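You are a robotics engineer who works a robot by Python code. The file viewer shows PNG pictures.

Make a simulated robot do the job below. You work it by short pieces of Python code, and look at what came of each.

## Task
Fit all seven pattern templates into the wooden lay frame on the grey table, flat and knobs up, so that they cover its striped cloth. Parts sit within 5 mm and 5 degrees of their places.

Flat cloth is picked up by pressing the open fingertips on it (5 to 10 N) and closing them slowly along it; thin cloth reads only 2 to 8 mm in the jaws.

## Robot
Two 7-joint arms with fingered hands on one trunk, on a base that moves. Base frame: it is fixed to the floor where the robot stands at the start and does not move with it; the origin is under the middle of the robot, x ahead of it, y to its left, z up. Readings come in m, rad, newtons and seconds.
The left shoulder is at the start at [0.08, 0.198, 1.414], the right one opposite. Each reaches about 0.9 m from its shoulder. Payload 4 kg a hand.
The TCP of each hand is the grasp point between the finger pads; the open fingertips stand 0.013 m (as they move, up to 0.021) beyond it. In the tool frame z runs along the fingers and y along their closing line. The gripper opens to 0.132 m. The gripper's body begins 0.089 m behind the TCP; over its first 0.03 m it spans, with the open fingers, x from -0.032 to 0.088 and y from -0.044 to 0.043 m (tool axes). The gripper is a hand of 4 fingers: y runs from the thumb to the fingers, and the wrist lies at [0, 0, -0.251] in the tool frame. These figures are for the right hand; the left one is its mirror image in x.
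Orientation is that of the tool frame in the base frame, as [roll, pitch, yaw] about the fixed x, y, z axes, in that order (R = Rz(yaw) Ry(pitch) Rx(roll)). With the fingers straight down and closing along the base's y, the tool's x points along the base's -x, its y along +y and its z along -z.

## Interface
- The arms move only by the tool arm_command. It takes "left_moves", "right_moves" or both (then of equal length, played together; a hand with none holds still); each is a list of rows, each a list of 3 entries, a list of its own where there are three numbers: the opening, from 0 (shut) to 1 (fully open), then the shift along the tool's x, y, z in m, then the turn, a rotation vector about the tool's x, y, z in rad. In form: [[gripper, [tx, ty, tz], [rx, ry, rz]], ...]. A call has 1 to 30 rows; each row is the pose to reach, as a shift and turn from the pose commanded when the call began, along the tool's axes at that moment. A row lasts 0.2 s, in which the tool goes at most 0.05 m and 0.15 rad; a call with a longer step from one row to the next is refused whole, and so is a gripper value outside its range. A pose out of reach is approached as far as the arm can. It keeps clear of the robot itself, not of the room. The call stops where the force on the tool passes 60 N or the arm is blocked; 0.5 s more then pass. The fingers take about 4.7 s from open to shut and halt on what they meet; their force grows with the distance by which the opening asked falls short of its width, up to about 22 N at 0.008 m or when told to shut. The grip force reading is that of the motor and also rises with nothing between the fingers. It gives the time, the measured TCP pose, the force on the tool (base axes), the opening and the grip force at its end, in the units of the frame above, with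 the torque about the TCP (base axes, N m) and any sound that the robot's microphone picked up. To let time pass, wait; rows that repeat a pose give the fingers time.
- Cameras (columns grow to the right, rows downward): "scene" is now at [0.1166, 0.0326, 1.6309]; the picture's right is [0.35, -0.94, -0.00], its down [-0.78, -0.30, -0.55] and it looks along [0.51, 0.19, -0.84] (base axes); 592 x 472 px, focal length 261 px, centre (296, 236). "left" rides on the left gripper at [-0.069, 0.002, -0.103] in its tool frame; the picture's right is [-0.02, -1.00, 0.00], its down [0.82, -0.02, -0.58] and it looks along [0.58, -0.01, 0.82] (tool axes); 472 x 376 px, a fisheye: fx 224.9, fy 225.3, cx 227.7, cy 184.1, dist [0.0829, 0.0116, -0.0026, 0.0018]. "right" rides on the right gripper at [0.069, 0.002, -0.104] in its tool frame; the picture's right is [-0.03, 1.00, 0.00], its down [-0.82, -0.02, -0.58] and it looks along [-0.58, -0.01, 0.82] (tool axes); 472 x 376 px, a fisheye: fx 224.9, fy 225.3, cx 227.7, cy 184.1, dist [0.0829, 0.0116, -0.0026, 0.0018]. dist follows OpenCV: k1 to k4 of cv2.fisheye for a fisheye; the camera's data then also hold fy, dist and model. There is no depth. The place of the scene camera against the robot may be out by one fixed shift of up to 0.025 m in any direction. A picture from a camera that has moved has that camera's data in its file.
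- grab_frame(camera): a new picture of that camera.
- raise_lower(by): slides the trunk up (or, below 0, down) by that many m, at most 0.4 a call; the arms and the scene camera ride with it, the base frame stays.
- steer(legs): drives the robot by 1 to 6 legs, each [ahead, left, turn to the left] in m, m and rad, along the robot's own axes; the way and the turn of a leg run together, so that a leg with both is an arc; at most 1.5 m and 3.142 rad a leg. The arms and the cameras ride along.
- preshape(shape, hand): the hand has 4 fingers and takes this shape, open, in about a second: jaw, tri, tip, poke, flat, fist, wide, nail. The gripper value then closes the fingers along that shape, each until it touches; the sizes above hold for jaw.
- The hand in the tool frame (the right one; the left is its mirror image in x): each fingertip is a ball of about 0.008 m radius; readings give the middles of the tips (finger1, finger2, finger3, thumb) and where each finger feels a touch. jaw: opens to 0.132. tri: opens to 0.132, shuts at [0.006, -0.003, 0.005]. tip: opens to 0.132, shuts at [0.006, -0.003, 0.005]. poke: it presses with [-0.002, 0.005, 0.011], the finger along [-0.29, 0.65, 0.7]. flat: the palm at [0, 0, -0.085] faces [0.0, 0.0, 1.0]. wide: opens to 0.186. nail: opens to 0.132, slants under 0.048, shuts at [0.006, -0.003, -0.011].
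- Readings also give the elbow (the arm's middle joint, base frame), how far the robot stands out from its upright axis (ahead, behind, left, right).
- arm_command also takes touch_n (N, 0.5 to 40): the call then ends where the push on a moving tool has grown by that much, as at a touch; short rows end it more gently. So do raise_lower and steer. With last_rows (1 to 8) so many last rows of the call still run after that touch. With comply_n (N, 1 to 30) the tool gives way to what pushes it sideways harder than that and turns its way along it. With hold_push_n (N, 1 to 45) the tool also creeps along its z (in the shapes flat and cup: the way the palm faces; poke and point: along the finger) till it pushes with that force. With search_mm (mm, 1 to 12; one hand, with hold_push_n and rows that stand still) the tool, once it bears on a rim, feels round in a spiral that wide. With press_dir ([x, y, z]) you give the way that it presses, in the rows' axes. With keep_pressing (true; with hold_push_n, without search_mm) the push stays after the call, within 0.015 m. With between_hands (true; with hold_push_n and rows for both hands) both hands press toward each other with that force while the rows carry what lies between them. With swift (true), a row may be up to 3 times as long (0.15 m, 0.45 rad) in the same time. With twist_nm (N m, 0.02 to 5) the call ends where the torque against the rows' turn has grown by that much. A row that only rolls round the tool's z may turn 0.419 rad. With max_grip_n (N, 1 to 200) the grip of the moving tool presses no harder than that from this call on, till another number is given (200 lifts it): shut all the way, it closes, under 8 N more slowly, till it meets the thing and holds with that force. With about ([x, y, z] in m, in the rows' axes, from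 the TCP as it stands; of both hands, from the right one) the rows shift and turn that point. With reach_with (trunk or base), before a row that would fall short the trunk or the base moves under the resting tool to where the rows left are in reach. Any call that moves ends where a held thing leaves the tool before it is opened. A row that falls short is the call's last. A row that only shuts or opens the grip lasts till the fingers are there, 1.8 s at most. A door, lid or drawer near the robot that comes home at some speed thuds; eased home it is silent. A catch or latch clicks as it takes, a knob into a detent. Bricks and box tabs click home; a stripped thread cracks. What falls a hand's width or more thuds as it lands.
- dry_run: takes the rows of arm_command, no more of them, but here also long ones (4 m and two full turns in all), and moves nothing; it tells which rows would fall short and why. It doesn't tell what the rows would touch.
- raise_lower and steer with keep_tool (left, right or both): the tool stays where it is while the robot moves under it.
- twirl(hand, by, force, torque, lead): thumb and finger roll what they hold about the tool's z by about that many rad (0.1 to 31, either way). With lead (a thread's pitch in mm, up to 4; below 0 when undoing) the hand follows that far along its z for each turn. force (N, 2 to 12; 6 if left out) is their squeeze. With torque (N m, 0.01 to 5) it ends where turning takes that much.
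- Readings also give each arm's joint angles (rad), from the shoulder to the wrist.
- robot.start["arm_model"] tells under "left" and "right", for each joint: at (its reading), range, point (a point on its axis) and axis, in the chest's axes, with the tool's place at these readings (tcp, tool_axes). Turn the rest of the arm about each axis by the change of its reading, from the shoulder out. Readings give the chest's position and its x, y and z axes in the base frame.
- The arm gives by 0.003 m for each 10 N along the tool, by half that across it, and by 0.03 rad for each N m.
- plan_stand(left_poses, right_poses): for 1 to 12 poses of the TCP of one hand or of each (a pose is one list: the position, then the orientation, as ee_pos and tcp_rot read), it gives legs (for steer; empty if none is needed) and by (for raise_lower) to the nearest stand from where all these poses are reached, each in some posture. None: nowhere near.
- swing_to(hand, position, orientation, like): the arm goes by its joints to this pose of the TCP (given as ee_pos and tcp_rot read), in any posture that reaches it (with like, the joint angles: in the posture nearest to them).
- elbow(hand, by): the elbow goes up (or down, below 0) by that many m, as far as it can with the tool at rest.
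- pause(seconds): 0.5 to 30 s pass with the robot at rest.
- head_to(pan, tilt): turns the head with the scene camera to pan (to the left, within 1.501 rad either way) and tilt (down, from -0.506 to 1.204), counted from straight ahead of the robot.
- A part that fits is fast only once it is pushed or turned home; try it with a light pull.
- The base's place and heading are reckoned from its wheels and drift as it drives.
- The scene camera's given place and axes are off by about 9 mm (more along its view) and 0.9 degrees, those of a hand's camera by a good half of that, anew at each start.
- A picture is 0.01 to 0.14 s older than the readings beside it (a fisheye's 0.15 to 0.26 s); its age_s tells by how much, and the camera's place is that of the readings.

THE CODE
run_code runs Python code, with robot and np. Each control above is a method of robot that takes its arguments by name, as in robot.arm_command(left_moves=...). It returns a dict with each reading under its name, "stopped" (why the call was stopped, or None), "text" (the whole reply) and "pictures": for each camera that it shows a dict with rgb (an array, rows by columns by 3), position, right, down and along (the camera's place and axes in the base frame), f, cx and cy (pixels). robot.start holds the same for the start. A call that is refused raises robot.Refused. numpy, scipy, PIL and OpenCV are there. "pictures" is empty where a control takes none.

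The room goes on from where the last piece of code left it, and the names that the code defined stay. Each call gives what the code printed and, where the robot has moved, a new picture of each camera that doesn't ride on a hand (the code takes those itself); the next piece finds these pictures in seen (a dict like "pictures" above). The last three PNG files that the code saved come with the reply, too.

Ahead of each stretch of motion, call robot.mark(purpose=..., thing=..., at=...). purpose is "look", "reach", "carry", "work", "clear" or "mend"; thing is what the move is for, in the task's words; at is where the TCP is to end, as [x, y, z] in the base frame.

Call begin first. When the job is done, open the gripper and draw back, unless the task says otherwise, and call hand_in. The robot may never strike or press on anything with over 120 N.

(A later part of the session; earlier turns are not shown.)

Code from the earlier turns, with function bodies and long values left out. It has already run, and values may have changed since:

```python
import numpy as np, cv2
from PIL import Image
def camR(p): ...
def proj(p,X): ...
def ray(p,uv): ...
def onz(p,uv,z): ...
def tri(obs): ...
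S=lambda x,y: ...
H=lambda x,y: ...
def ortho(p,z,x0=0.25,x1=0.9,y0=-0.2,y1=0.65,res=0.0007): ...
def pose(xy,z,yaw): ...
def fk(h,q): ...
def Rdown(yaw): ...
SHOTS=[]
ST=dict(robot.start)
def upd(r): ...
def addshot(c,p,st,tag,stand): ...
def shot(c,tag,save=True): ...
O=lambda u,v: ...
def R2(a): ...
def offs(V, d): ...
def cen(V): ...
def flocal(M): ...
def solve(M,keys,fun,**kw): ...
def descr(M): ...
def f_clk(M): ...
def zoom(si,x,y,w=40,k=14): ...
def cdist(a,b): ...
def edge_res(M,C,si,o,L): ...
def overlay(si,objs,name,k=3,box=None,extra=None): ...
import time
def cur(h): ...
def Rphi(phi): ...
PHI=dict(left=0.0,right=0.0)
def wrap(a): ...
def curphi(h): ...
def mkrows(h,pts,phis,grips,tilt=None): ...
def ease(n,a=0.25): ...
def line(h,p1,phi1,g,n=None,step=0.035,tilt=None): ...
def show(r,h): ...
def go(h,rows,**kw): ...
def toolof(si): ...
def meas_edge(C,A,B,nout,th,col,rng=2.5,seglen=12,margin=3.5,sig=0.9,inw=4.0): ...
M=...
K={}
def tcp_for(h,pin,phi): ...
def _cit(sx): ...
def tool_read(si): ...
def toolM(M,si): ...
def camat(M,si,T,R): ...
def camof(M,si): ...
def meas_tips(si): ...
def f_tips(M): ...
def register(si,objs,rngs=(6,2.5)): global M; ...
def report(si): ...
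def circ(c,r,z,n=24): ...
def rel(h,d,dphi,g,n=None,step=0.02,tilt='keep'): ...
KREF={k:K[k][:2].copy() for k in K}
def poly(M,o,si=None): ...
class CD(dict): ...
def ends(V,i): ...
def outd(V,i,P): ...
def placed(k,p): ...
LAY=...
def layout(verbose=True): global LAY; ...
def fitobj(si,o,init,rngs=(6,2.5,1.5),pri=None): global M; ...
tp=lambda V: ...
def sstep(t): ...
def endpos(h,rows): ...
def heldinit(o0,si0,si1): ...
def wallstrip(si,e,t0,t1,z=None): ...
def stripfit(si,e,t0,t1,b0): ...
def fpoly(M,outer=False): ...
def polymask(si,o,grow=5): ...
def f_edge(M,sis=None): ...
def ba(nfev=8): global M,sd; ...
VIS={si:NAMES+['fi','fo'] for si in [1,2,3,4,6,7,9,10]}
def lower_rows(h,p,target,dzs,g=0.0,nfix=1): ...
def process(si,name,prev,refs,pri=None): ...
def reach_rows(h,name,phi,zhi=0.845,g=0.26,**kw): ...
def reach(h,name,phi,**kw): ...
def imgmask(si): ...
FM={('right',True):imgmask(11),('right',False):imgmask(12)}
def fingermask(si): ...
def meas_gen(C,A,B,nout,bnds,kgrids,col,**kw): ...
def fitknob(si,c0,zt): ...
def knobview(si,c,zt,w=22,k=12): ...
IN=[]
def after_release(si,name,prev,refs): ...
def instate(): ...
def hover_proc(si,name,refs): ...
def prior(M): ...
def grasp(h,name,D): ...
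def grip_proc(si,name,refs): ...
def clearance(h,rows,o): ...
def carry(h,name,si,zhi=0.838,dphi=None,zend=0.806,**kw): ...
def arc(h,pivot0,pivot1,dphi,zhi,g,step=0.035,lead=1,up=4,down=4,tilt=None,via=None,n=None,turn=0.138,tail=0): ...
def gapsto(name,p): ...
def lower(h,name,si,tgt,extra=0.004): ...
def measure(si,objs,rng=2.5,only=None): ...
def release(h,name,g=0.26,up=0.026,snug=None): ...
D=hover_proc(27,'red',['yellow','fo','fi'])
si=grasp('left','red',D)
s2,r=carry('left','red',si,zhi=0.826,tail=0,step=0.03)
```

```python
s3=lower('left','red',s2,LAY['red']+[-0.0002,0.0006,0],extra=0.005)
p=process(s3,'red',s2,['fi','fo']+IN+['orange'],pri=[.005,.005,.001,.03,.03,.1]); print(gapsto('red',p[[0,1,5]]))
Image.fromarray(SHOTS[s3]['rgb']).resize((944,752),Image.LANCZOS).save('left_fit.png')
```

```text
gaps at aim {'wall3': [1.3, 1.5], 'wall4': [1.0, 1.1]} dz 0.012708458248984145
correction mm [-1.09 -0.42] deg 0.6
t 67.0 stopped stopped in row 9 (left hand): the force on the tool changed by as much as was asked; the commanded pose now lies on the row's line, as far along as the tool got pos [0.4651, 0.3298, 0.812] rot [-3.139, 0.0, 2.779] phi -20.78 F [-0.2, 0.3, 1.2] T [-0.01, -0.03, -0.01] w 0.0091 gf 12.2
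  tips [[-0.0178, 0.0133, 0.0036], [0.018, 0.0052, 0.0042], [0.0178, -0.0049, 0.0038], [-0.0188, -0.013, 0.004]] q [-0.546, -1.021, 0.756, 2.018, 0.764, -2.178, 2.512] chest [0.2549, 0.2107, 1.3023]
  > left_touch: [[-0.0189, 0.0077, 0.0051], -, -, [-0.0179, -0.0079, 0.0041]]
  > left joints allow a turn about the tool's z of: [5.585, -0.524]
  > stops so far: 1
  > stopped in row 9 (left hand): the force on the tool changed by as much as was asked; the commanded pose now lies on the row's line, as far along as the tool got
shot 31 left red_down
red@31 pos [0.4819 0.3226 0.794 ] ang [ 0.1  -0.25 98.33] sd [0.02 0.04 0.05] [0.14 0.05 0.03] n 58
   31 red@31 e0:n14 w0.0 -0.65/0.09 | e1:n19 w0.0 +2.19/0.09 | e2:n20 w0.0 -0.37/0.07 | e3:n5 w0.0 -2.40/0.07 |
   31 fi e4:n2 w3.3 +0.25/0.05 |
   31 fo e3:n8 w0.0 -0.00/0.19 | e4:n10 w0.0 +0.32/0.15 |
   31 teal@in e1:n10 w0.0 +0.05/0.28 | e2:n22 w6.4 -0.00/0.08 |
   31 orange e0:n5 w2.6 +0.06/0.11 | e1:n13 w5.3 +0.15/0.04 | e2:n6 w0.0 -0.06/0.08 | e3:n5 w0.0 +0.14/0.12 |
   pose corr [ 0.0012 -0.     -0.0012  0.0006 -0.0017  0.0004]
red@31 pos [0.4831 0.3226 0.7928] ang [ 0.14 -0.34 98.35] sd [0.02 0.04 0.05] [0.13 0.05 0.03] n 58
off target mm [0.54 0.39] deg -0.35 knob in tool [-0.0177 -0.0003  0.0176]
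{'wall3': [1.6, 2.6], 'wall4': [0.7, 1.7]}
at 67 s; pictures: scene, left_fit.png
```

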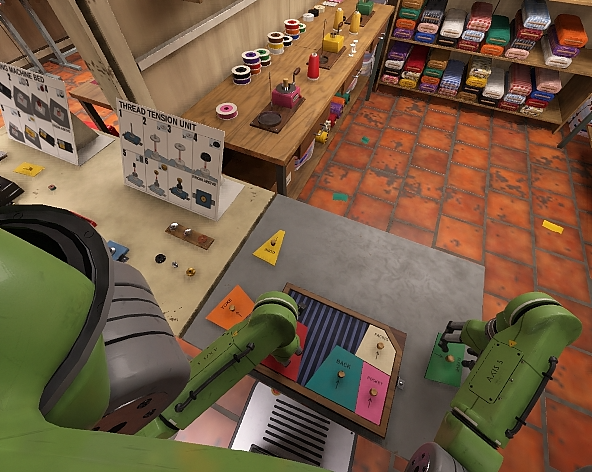

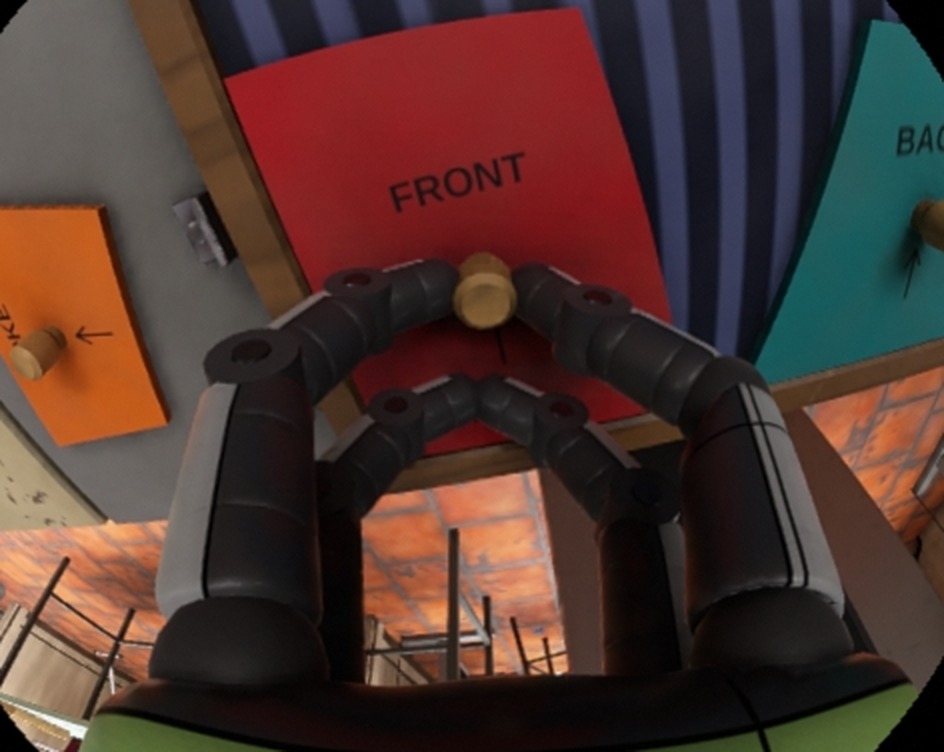

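```python
K['yellow'][:2]=onz(camof(M,27),H(1039,698),M['zt'][0]+0.02)[:2]; print(K['yellow'],fitknob(7,K['yellow'],M['zt'][0]))
K['orange'][:2]=fitknob(30,K['orange'],M['zt'][0]); print(K['orange'])
sr=release('left','red',snug=[-0.001,0.0003,np.radians(0.3)])
reach('left','yellow',-8,step=0.036,zhi=0.845,via=[0.02,-0.02]); time.sleep(0.3); shot('left','yellow_hover',False); sh=len(SHOTS)-1
after_release(sr,'red',s3,['fi','fo','orange'])
D=hover_proc(sh,'yellow',['orange','fo','fi']+IN); overlay(sh,VIS[sh],'a.png'); layout()
```

```text
[0.7534 0.4706 0.8052] [0.7497 0.4649]
[0.5163 0.4952 0.8052]
t 69.3 stopped None pos [0.4651, 0.3292, 0.8362] rot [-3.14, 0.004, 2.789] phi -20.2 F [0.7, -0.1, 0.7] T [0.01, 0.0, 0.0] w 0.0344 gf 0.1
  tips [[-0.0185, 0.0248, 0.0055], [0.0176, 0.0255, 0.0052], [0.0188, -0.025, 0.005], [-0.0178, -0.0253, 0.0054]] q [-0.543, -1.025, 0.766, 2.098, 0.86, -2.325, 2.609] chest [0.2549, 0.21, 1.3003]
  > left joints allow a turn about the tool's z of: [5.76, -0.349]
  > stops so far: 1
shot 32 left red_released
11 every row is in reach
t 72.0 stopped None pos [0.7378, 0.4721, 0.8307] rot [-3.134, -0.008, 2.996] phi -8.34 F [-0.1, 0.0, -0.4] T [0.03, -0.01, 0.02] w 0.0344 gf 0.0
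  tips [[-0.0185, 0.0248, 0.0055], [0.0176, 0.0255, 0.0052], [0.0188, -0.025, 0.005], [-0.0178, -0.0253, 0.0054]] q [0.152, -0.161, 0.838, 1.192, 0.913, -2.398, 2.175] chest [0.2556, 0.2115, 1.3012]
  > left joints allow a turn about the tool's z of: [5.411, -0.873]
  > stops so far: 1
shot 33 left yellow_hover
   32 fi e4:n2 w2.5 +0.10/0.03 |
   32 fo e3:n1 w0.0 +0.44/0.00 | e4:n9 w0.0 +0.17/0.16 |
   32 orange e0:n7 w1.9 +0.00/0.13 | e1:n10 w4.5 +0.15/0.06 | e2:n5 w0.0 -0.05/0.08 | e3:n8 w0.0 +0.07/0.05 |
   32 teal@in e1:n3 w0.0 +0.05/0.10 | e2:n20 w5.2 +0.00/0.06 | e3:n2 w0.0 +0.02/0.00 |
   pose corr [ 0.0001  0.0001 -0.0054  0.     -0.0021  0.001 ]
red@in pos [0.4816 0.3234] ang [98.48] sd [0.02 0.03] [0.04] n 55
   33 yellow e0:n3 w0.0 +0.94/0.06 | e1:n17 w0.0 -0.13/0.18 | e2:n6 w0.0 +0.05/0.11 | e3:n15 w0.0 -0.15/0.16 |
   33 orange e0:n8 w4.1 +0.03/0.12 | e1:n4 w0.0 +0.01/0.03 | e2:n4 w0.0 +0.03/0.11 | e3:n5 w0.6 -0.05/0.12 |
   33 fo e0:n3 w11.2 -0.60/0.09 |
   33 cream@in e0:n2 w3.6 +0.12/0.05 |
   33 teal@in e2:n1 w3.7 -0.16/0.00 | e3:n2 w3.3 +0.15/0.15 |
   pose corr [ 0.0004 -0.      0.0007 -0.0005 -0.0019 -0.0016]
BA rms 0.607 3120 tips 0.5
   fpose [ 0.5118  0.2113 -0.069 ] [0.0002 0.0002 0.0009]
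   fdim [0.212  0.3221 0.0412 0.0413 0.0151] [0.0002 0.0003 0.0002 0.0002 0.0001]
   zt [0.7856] [0.0004]
   zf [0.7947] [0.0004]
   zp [0.7935] [0.0004]
   c_left [-0.0062 -0.0002  0.0004 -0.0016 -0.0043 -0.0089] [0.0002 0.0002 0.0004 0.0011 0.001  0.001 ]
   c_right [ 0.0022 -0.0013 -0.0021  0.0002  0.0052 -0.0071] [0.0001 0.0002 0.0004 0.0006 0.0007 0.0008]
BA rms 0.606 3120 tips 0.51
   fpose [ 0.5117  0.2113 -0.0691] [0.0002 0.0002 0.0009]
   fdim [0.212  0.322  0.0412 0.0413 0.0151] [0.0002 0.0003 0.0002 0.0002 0.0001]
   zt [0.7857] [0.0003]
   zf [0.7948] [0.0004]
   zp [0.7936] [0.0004]
   c_left [-0.0061 -0.0001  0.0005 -0.0009 -0.0043 -0.0089] [0.0002 0.0002 0.0004 0.001  0.001  0.0009]
   c_right [ 0.0023 -0.0012 -0.0022  0.0002  0.0052 -0.0071] [0.0001 0.0002 0.0004 0.0006 0.0007 0.0008]
   33 yellow e0:n3 w0.0 -0.00/0.02 | e1:n17 w0.0 -0.00/0.04 | e2:n6 w0.0 -0.02/0.11 | e3:n15 w0.0 +0.00/0.07 |
   33 orange e0:n8 w4.1 +0.05/0.09 | e1:n4 w0.0 -0.04/0.02 | e2:n4 w0.0 +0.07/0.09 | e3:n5 w0.7 -0.11/0.05 |
   33 fo e0:n3 w11.3 -0.47/0.12 |
   33 cream@in e0:n2 w3.6 +0.10/0.02 |
   33 teal@in e2:n1 w3.7 -0.13/0.00 | e3:n2 w3.3 +0.14/0.13 |
   pose corr [ 0.0001  0.      0.0004 -0.0007  0.0001 -0.0006]
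knob [0.7549 0.473 ] was [0.7534 0.4706 0.8052]
   cream@in off mm [ 0.01 -0.84] deg 0.22
   pink@in off mm [-0.46 -0.23] deg 0.22
   teal@in off mm [ 0.16 -0.14] deg 0.17
   red@in off mm [-0.55  1.03] deg -0.31
descent [ 0.0002  0.0033 -0.0276] gaps [1.573  1.2647]
gaps wall, between [1.573  1.2647] [0.2056 0.2406]
[[1.6, 1.6], [1.6, 1.4], [1.5, 1.8], [1.9, 1.5], [1.3, 1.2], [1.9, 1.6], [1.6, 1.6], [1.6, 1.6], [1.7, 1.4], [1.3, 1.5], [1.4, 1.9], [1.7, 1.5]]
[[1.3, 1.2], [1.1, 1.4], [1.4, 1.2], [1.3, 1.3], [1.3, 1.3]]
[[0.5, 0.6], [0.7, 0.7], [0.6, 0.5], [0.8, 0.6], [0.5, 0.3], [0.2, 1.0], [0.7, 0.6]]
red [0.4822 0.3225] 98.8
pink [0.4537 0.0867] -78.84
cream [0.5617 0.0912] 97.47
teal [0.4621 0.1686] -99.12
green [0.5854 0.307 ] 91.95
yellow [0.4723 0.245 ] -180.45
orange [0.5726 0.1894] -76.53
at 72 s; pictures: scene, rel.png, knob.png, a.png
```

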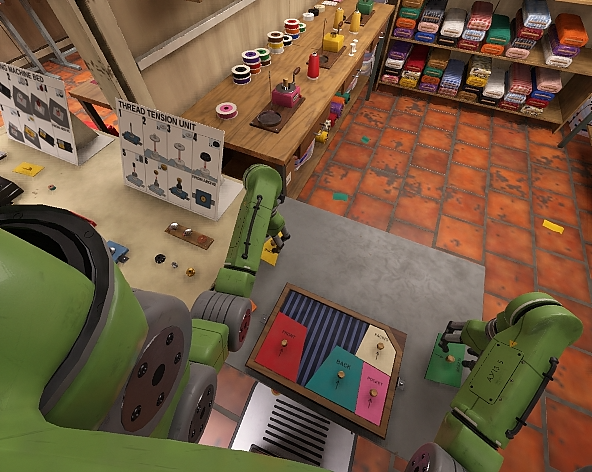

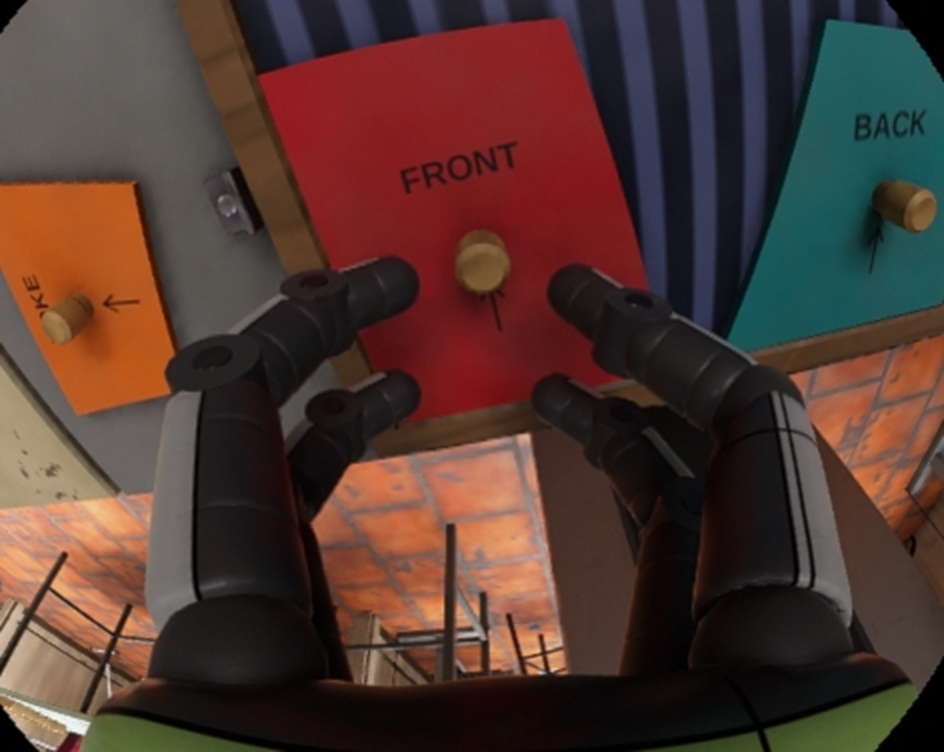

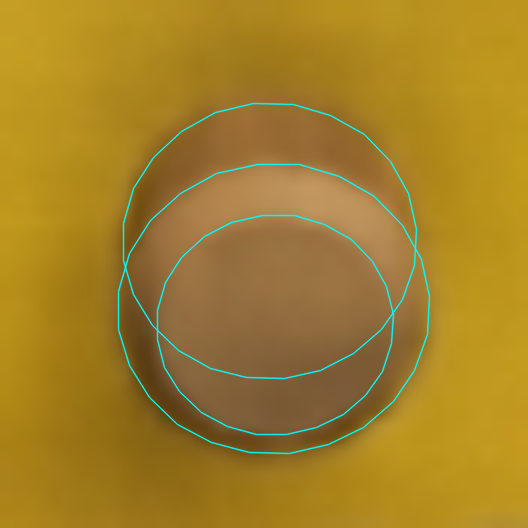

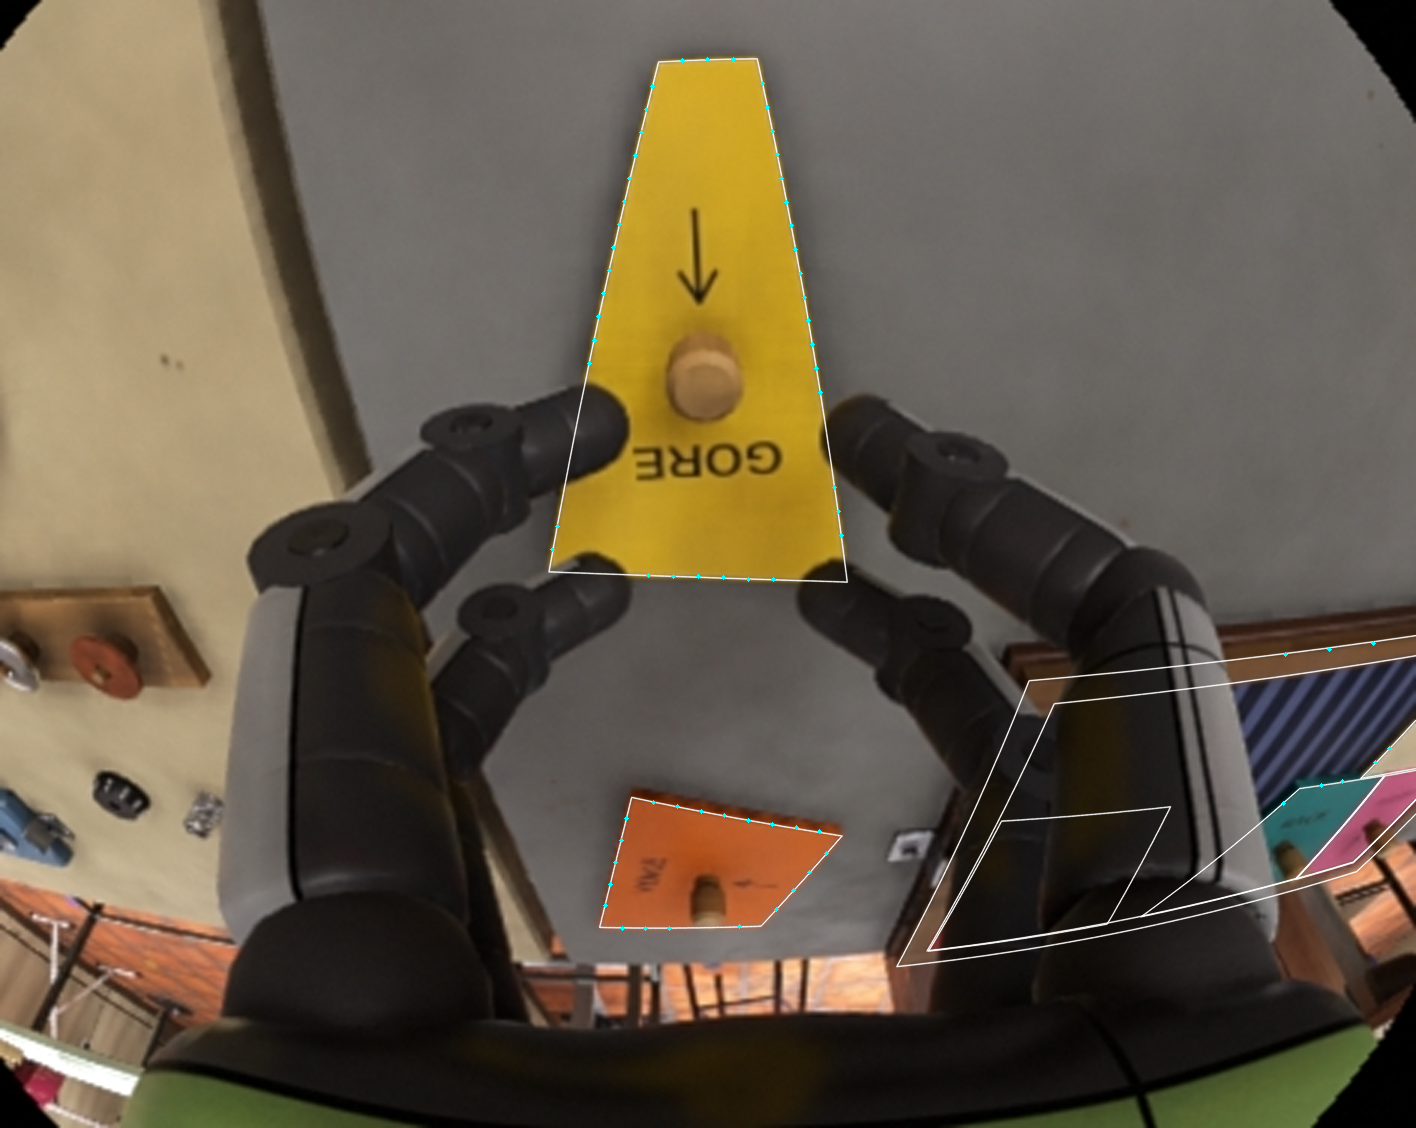

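```python
si=grasp('left','yellow',D); p=grip_proc(si,'yellow',['orange','fo']+IN)
assert ST['left_grip_force']>5 and np.linalg.norm(p[:2]-KREF['yellow'])<0.004
s2,r=carry('left','yellow',si,zhi=0.84,zend=0.809,tail=0,turn=0.145,down=5)
SHOTS[s2]['inframe']=list(IN); process(s2,'yellow',si,['fi','fo']+IN+['orange'],pri=[.005,.005,.001,.05,.05,.1]);
```

```text
t 75.8 stopped None pos [0.7362, 0.4765, 0.8025] rot [-3.136, -0.004, 2.994] phi -8.46 F [0.8, 0.4, 0.4] T [0.02, 0.03, -0.01] w 0.0088 gf 12.2
  tips [[-0.018, 0.0138, 0.0051], [0.0179, 0.0049, 0.0045], [0.0177, -0.0055, 0.0044], [-0.0181, -0.0127, 0.0051]] q [0.162, -0.136, 0.752, 1.192, 0.833, -2.283, 2.084] chest [0.2556, 0.2115, 1.3013]
  > left_touch: [[-0.018, 0.0084, 0.0045], -, -, [-0.0189, -0.0073, 0.0045]]
  > left joints allow a turn about the tool's z of: [5.236, -1.047]
  > stops so far: 1
shot 34 left yellow_grip
   34 orange e0:n9 w4.6 +0.05/0.08 | e1:n3 w0.0 -0.07/0.05 | e2:n4 w0.0 +0.06/0.05 | e3:n4 w1.0 -0.05/0.07 |
   34 fo e0:n4 w13.5 -0.38/0.15 |
   34 pink@in e1:n1 w0.0 -0.42/0.00 |
   34 teal@in e2:n3 w3.9 -0.15/0.07 | e3:n2 w3.6 +0.04/0.10 |
   pose corr [ 0.0003  0.0003 -0.0002  0.      0.0005 -0.0002]
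yellow@34 pos [0.7546 0.4742 0.7873] ang [-0.29 -0.97  1.98] sd [0.07 0.05 0.41] [1.19 0.47 0.06] n 33
knob in tool [-0.0182  0.0004  0.0163]
29 every row is in reach clearance (0.0219, 'red@in', np.float64(22.6))
t 81.9 stopped None pos [0.4901, 0.2416, 0.8241] rot [-3.134, 0.001, -0.184] phi 169.46 F [0.2, -0.8, -0.4] T [-0.01, -0.01, -0.01] w 0.0087 gf 11.6
  tips [[-0.018, 0.0138, 0.0051], [0.0179, 0.0049, 0.0045], [0.0177, -0.0055, 0.0044], [-0.0181, -0.0127, 0.0051]] q [-0.834, -0.674, 0.675, 1.913, 0.962, -2.477, 0.038] chest [0.2547, 0.21, 1.3065]
  > left_touch: [[-0.018, 0.0075, 0.0051], -, -, [-0.0193, -0.0068, 0.0045]]
  > left joints allow a turn about the tool's z of: [3.316, -3.142]
  > stops so far: 1
shot 35 left yellow_over
yellow@35 pos [0.4718 0.2442 0.8081] ang [  1.86   0.98 179.95] sd [0.09 0.15 0.59] [3.19 0.86 0.15] n 24
   35 yellow@35 e0:n4 w0.0 -2.48/0.20 | e1:n11 w0.0 +0.17/0.09 | e3:n9 w0.0 -0.62/0.06 |
   35 fo e2:n4 w0.0 -0.20/0.11 | e3:n7 w2.7 +0.11/0.02 | e4:n12 w0.0 +0.09/0.11 |
   35 cream@in e3:n4 w0.0 +0.09/0.04 |
   35 pink@in e0:n5 w0.0 +0.00/0.05 | e1:n3 w0.0 +0.07/0.00 |
   35 teal@in e1:n21 w0.0 -0.00/0.07 | e3:n1 w0.0 -0.55/0.00 |
   35 red@in e0:n21 w0.0 -0.01/0.06 | e1:n1 w0.0 -0.26/0.00 | e3:n19 w0.0 -0.02/0.22 |
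   35 orange e0:n3 w0.0 -0.01/0.02 | e1:n6 w5.3 -0.03/0.06 |
   pose corr [ 0.0014  0.0001  0.0022  0.0005 -0.001   0.0034]
yellow@35 pos [0.4732 0.2442 0.8103] ang [  3.41   0.76 180.11] sd [0.08 0.17 0.57] [3.24 0.87 0.15] n 24
off target mm [ 0.95 -0.82] deg 0.56 knob in tool [-0.0183  0.0006  0.0167]
at 82 s; pictures: scene, left.png, left_fit.png
```

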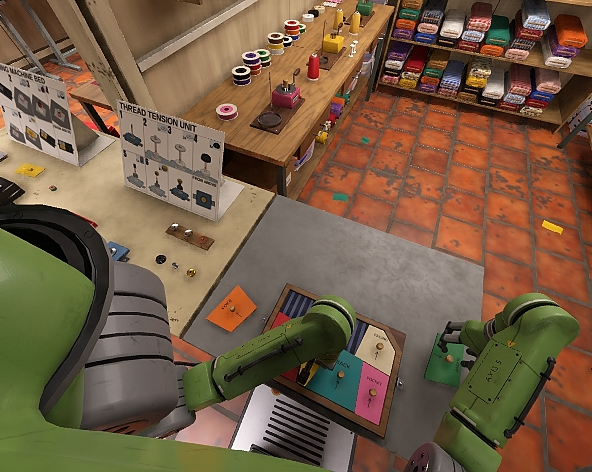

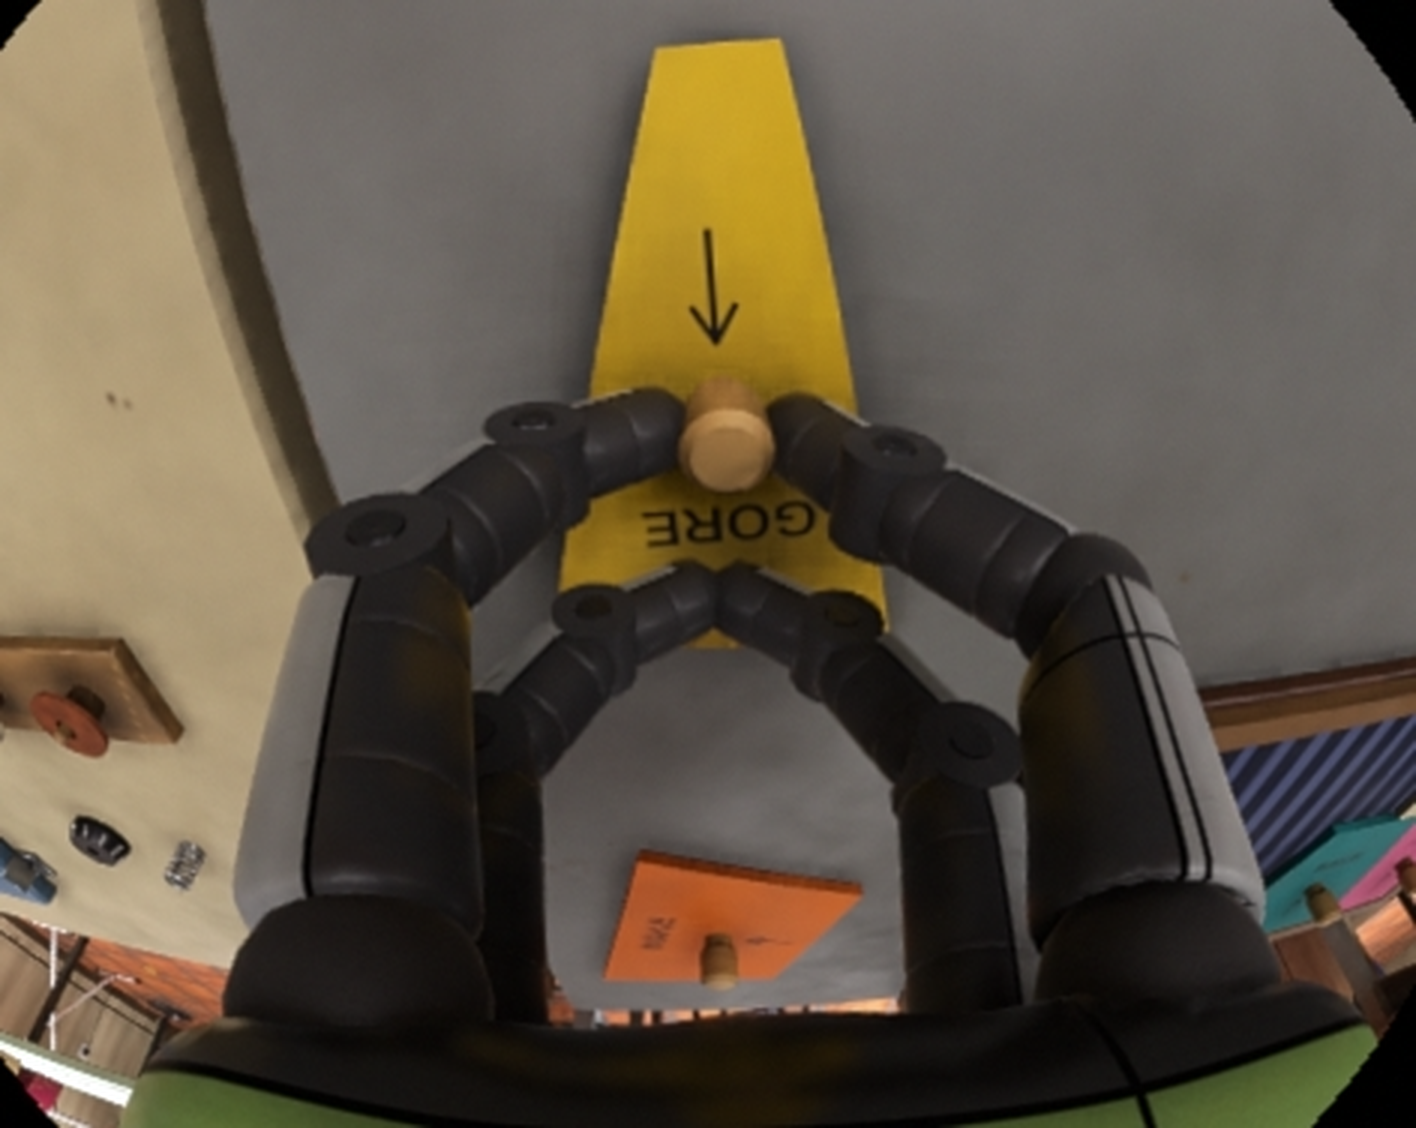

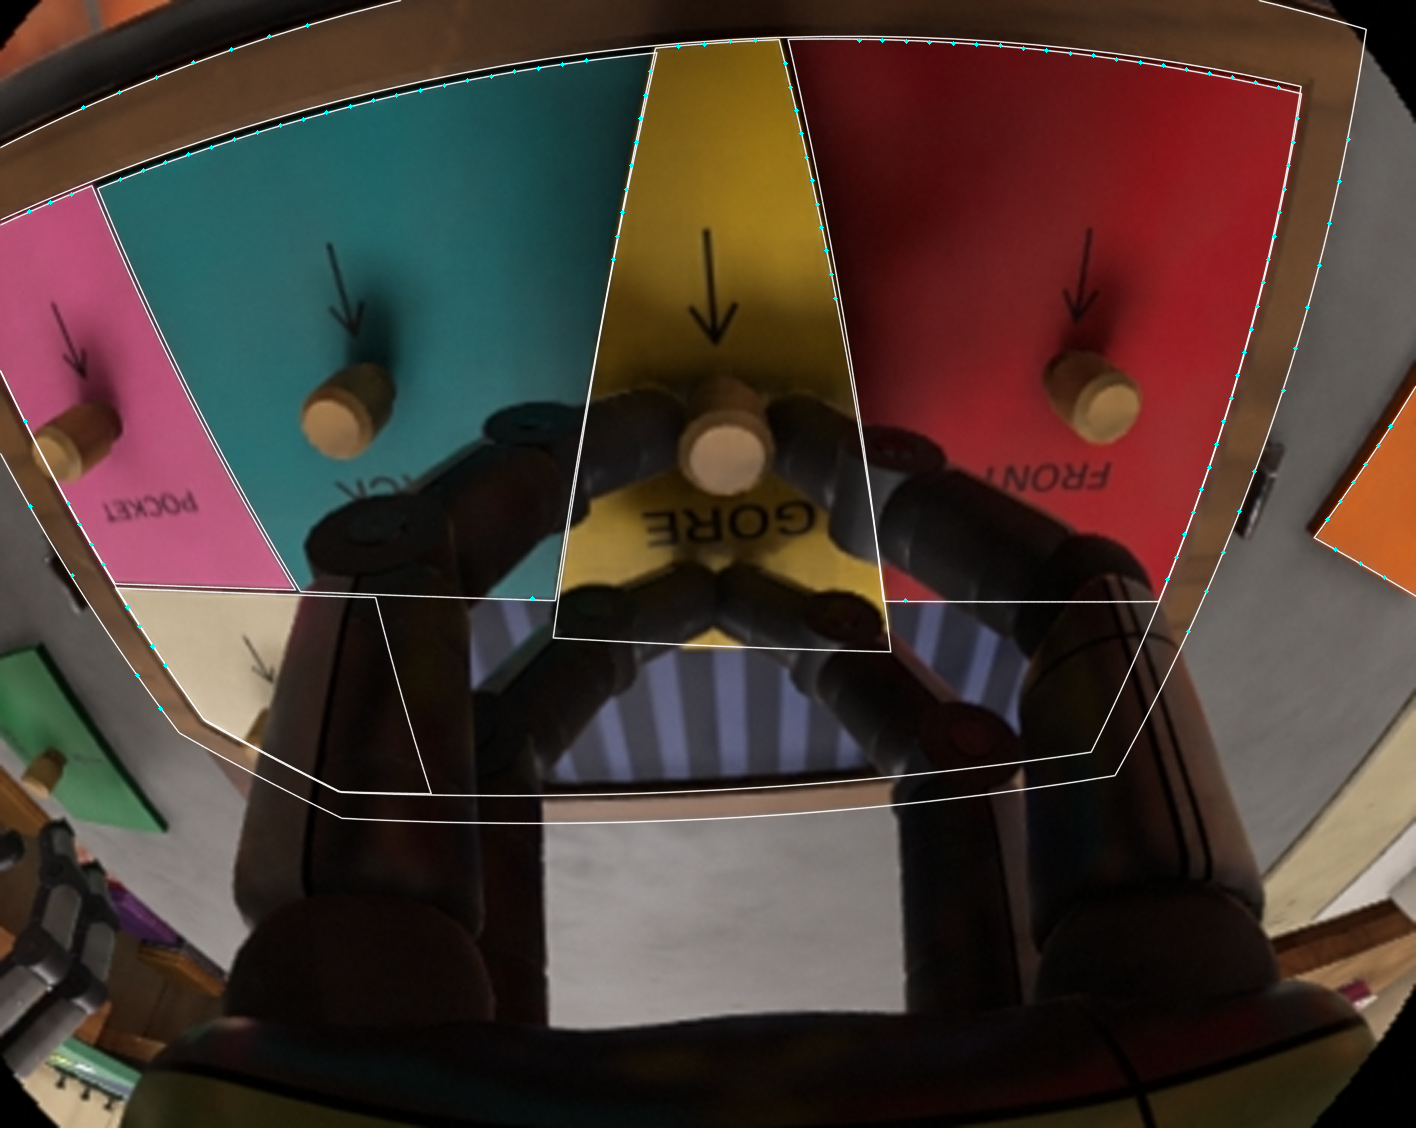

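```python
p=M['P_yellow@35'].copy(); p[3]=0; p=fitobj(35,'yellow@35',p,rngs=(2,),pri=[.005,.005,.001,.008,.03,.1])
s3=lower('left','yellow',s2,LAY['yellow']+[0.0001,0.0004,0],extra=0.004)
p=process(s3,'yellow',s2,['fi','fo']+IN+['orange'],pri=[.002,.002,.001,.01,.02,.02]); print(gapsto('yellow',p[[0,1,5]]))
Image.fromarray(SHOTS[s3]['rgb']).resize((1416,1128),Image.LANCZOS).save('left_fit.png')
```

```text
yellow@35 pos [0.4733 0.2444 0.8103] ang [  0.04   1.34 180.24] sd [0.09 0.08 0.54] [0.46 0.75 0.11] n 24
gaps at aim {'wall3': [1.3, 1.6], 'teal': 1.6, 'red': 1.7} dz 0.016748037980859998
correction mm [-0.89  1.07] deg -0.69
t 85.0 stopped stopped in row 13 (left hand): the force on the tool changed by as much as was asked; the commanded pose now lies on the row's line, as far along as the tool got pos [0.4901, 0.2417, 0.8081] rot [-3.136, 0.003, -0.199] phi 168.6 F [0.6, -0.2, 1.1] T [-0.02, 0.01, -0.04] w 0.0087 gf 12.5
  tips [[-0.018, 0.0138, 0.0051], [0.0179, 0.0049, 0.0045], [0.0177, -0.0055, 0.0044], [-0.018, -0.0133, 0.0043]] q [-0.831, -0.653, 0.616, 1.911, 0.909, -2.403, -0.035] chest [0.2546, 0.21, 1.3065]
  > left_touch: [[-0.0172, 0.0081, 0.0049], -, -, [-0.0194, -0.0081, 0.004]]
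  > left joints allow a turn about the tool's z of: [3.142, -3.316]
  > stops so far: 1
  > stopped in row 13 (left hand): the force on the tool changed by as much as was asked; the commanded pose now lies on the row's line, as far along as the tool got
shot 36 left yellow_down
yellow@36 pos [0.4724 0.2449 0.7924] ang [  0.04   1.5  180.06] sd [0.21 2.   1.  ] [0.57 1.14 0.69] n 3
   36 yellow@36 e0:n3 w0.0 -0.67/0.02 |
   36 fo e2:n4 w0.0 -0.18/0.13 | e3:n6 w2.8 +0.11/0.04 | e4:n10 w0.0 +0.09/0.11 |
   36 cream@in e3:n4 w0.0 +0.09/0.04 |
   36 pink@in e0:n4 w0.0 -0.03/0.02 |
   36 teal@in e1:n21 w0.0 +0.01/0.07 |
   36 red@in e0:n22 w0.0 -0.02/0.08 | e1:n2 w0.0 +0.00/0.17 | e2:n4 w2.0 -0.03/0.09 | e3:n21 w0.0 -0.01/0.25 |
   36 orange e0:n1 w0.0 -0.13/0.00 | e1:n2 w5.7 +0.02/0.05 |
   pose corr [ 0.0002 -0.0005 -0.0002  0.0005 -0.0018 -0.0017]
yellow@36 pos [0.4726 0.2445 0.7922] ang [  0.07   1.39 180.27] sd [0.21 2.   1.  ] [0.57 1.14 0.62] n 3
off target mm [ 0.35 -0.57] deg 0.71 knob in tool [-0.0179  0.0004  0.0167]
{'wall3': [1.7, 1.7], 'teal': 0.5, 'red': 1.8}
at 85 s; pictures: scene, left_fit.png
```

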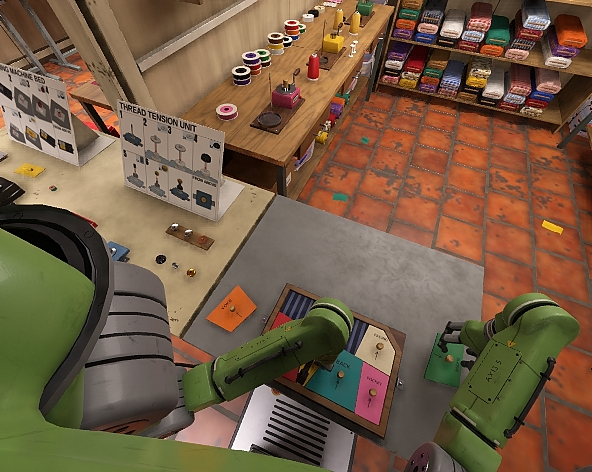

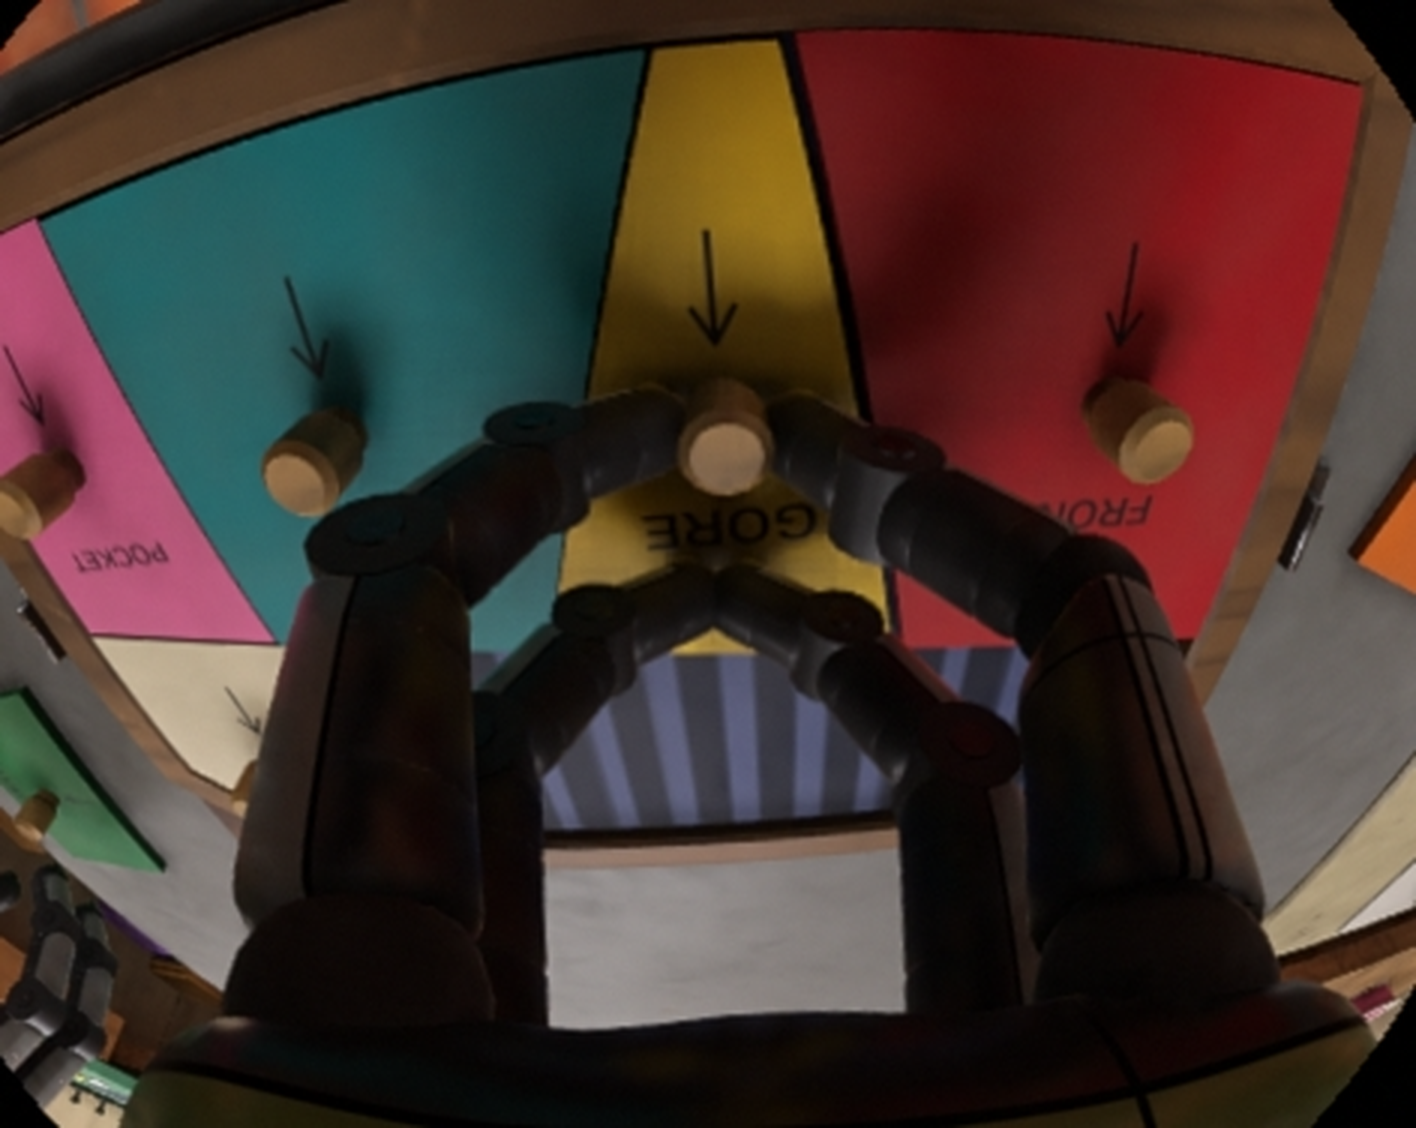

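```python
PHI['left']=curphi('left')-2*np.pi if curphi('left')>0 else curphi('left')
sr=release('left','yellow',snug=[-0.001,0.0006,0])
robot.mark(purpose='reach',thing='knob of the orange pattern template',at=[0.534,0.5,0.803])
r=upd(robot.elbow(hand='left',by=-0.028)); show(r,'left')
reach('left','orange',-165,zhi=0.845,via=[0.045,0.0],n=13); time.sleep(0.3); shot('left','orange_hover'); sh=len(SHOTS)-1
```

```text
t 87.3 stopped None pos [0.4887, 0.2409, 0.8346] rot [-3.136, 0.003, -0.199] phi -191.4 F [0.1, 0.5, -0.8] T [0.0, -0.01, -0.04] w 0.0353 gf 0.1
  tips [[-0.0179, 0.0249, 0.005], [0.0177, 0.0247, 0.0047], [0.0181, -0.0255, 0.0055], [-0.0186, -0.0244, 0.0047]] q [-0.834, -0.703, 0.728, 1.911, 0.997, -2.522, 0.056] chest [0.2546, 0.21, 1.3065]
  > left joints allow a turn about the tool's z of: [3.316, -3.142]
  > stops so far: 1
shot 37 left yellow_released
t 88.1 stopped None pos [0.4881, 0.2414, 0.8337] rot [-3.136, 0.003, -0.199] phi -191.4 F [-0.3, -0.7, 0.2] T [0.02, -0.02, -0.03] w 0.0353 gf 0.0
  tips [[-0.0179, 0.0249, 0.005], [0.0177, 0.0247, 0.0047], [0.0181, -0.0255, 0.0055], [-0.0186, -0.0244, 0.0047]] q [-0.836, -0.705, 0.728, 1.911, 0.995, -2.52, 0.056] chest [0.2547, 0.21, 1.3065]
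  > stops so far: 1
13 every row is in reach
t 90.5 stopped stopped in row 10 (left hand): the arm was blocked (arm near the robot's body); the commanded pose is now the measured one pos [0.5604, 0.415, 0.8503] rot [3.128, 0.004, 0.116] phi -173.35 F [0.2, 0.0, -0.3] T [-0.01, -0.01, -0.01] w 0.0353 gf 0.1
  tips [[-0.0179, 0.0249, 0.005], [0.0177, 0.0247, 0.0047], [0.0181, -0.0255, 0.0055], [-0.0186, -0.0244, 0.0047]] q [0.03, -0.716, 0.759, 1.939, 1.093, -2.62, -0.41] chest [0.2548, 0.21, 1.3065]
  > left joints allow a turn about the tool's z of: [2.793, -3.665]
  > stops so far: 2
  > stopped in row 10 (left hand): the arm was blocked (arm near the robot's body); the commanded pose is now the measured one
shot 38 left orange_hover
at 90 s; pictures: scene, rel.png, left.png
```

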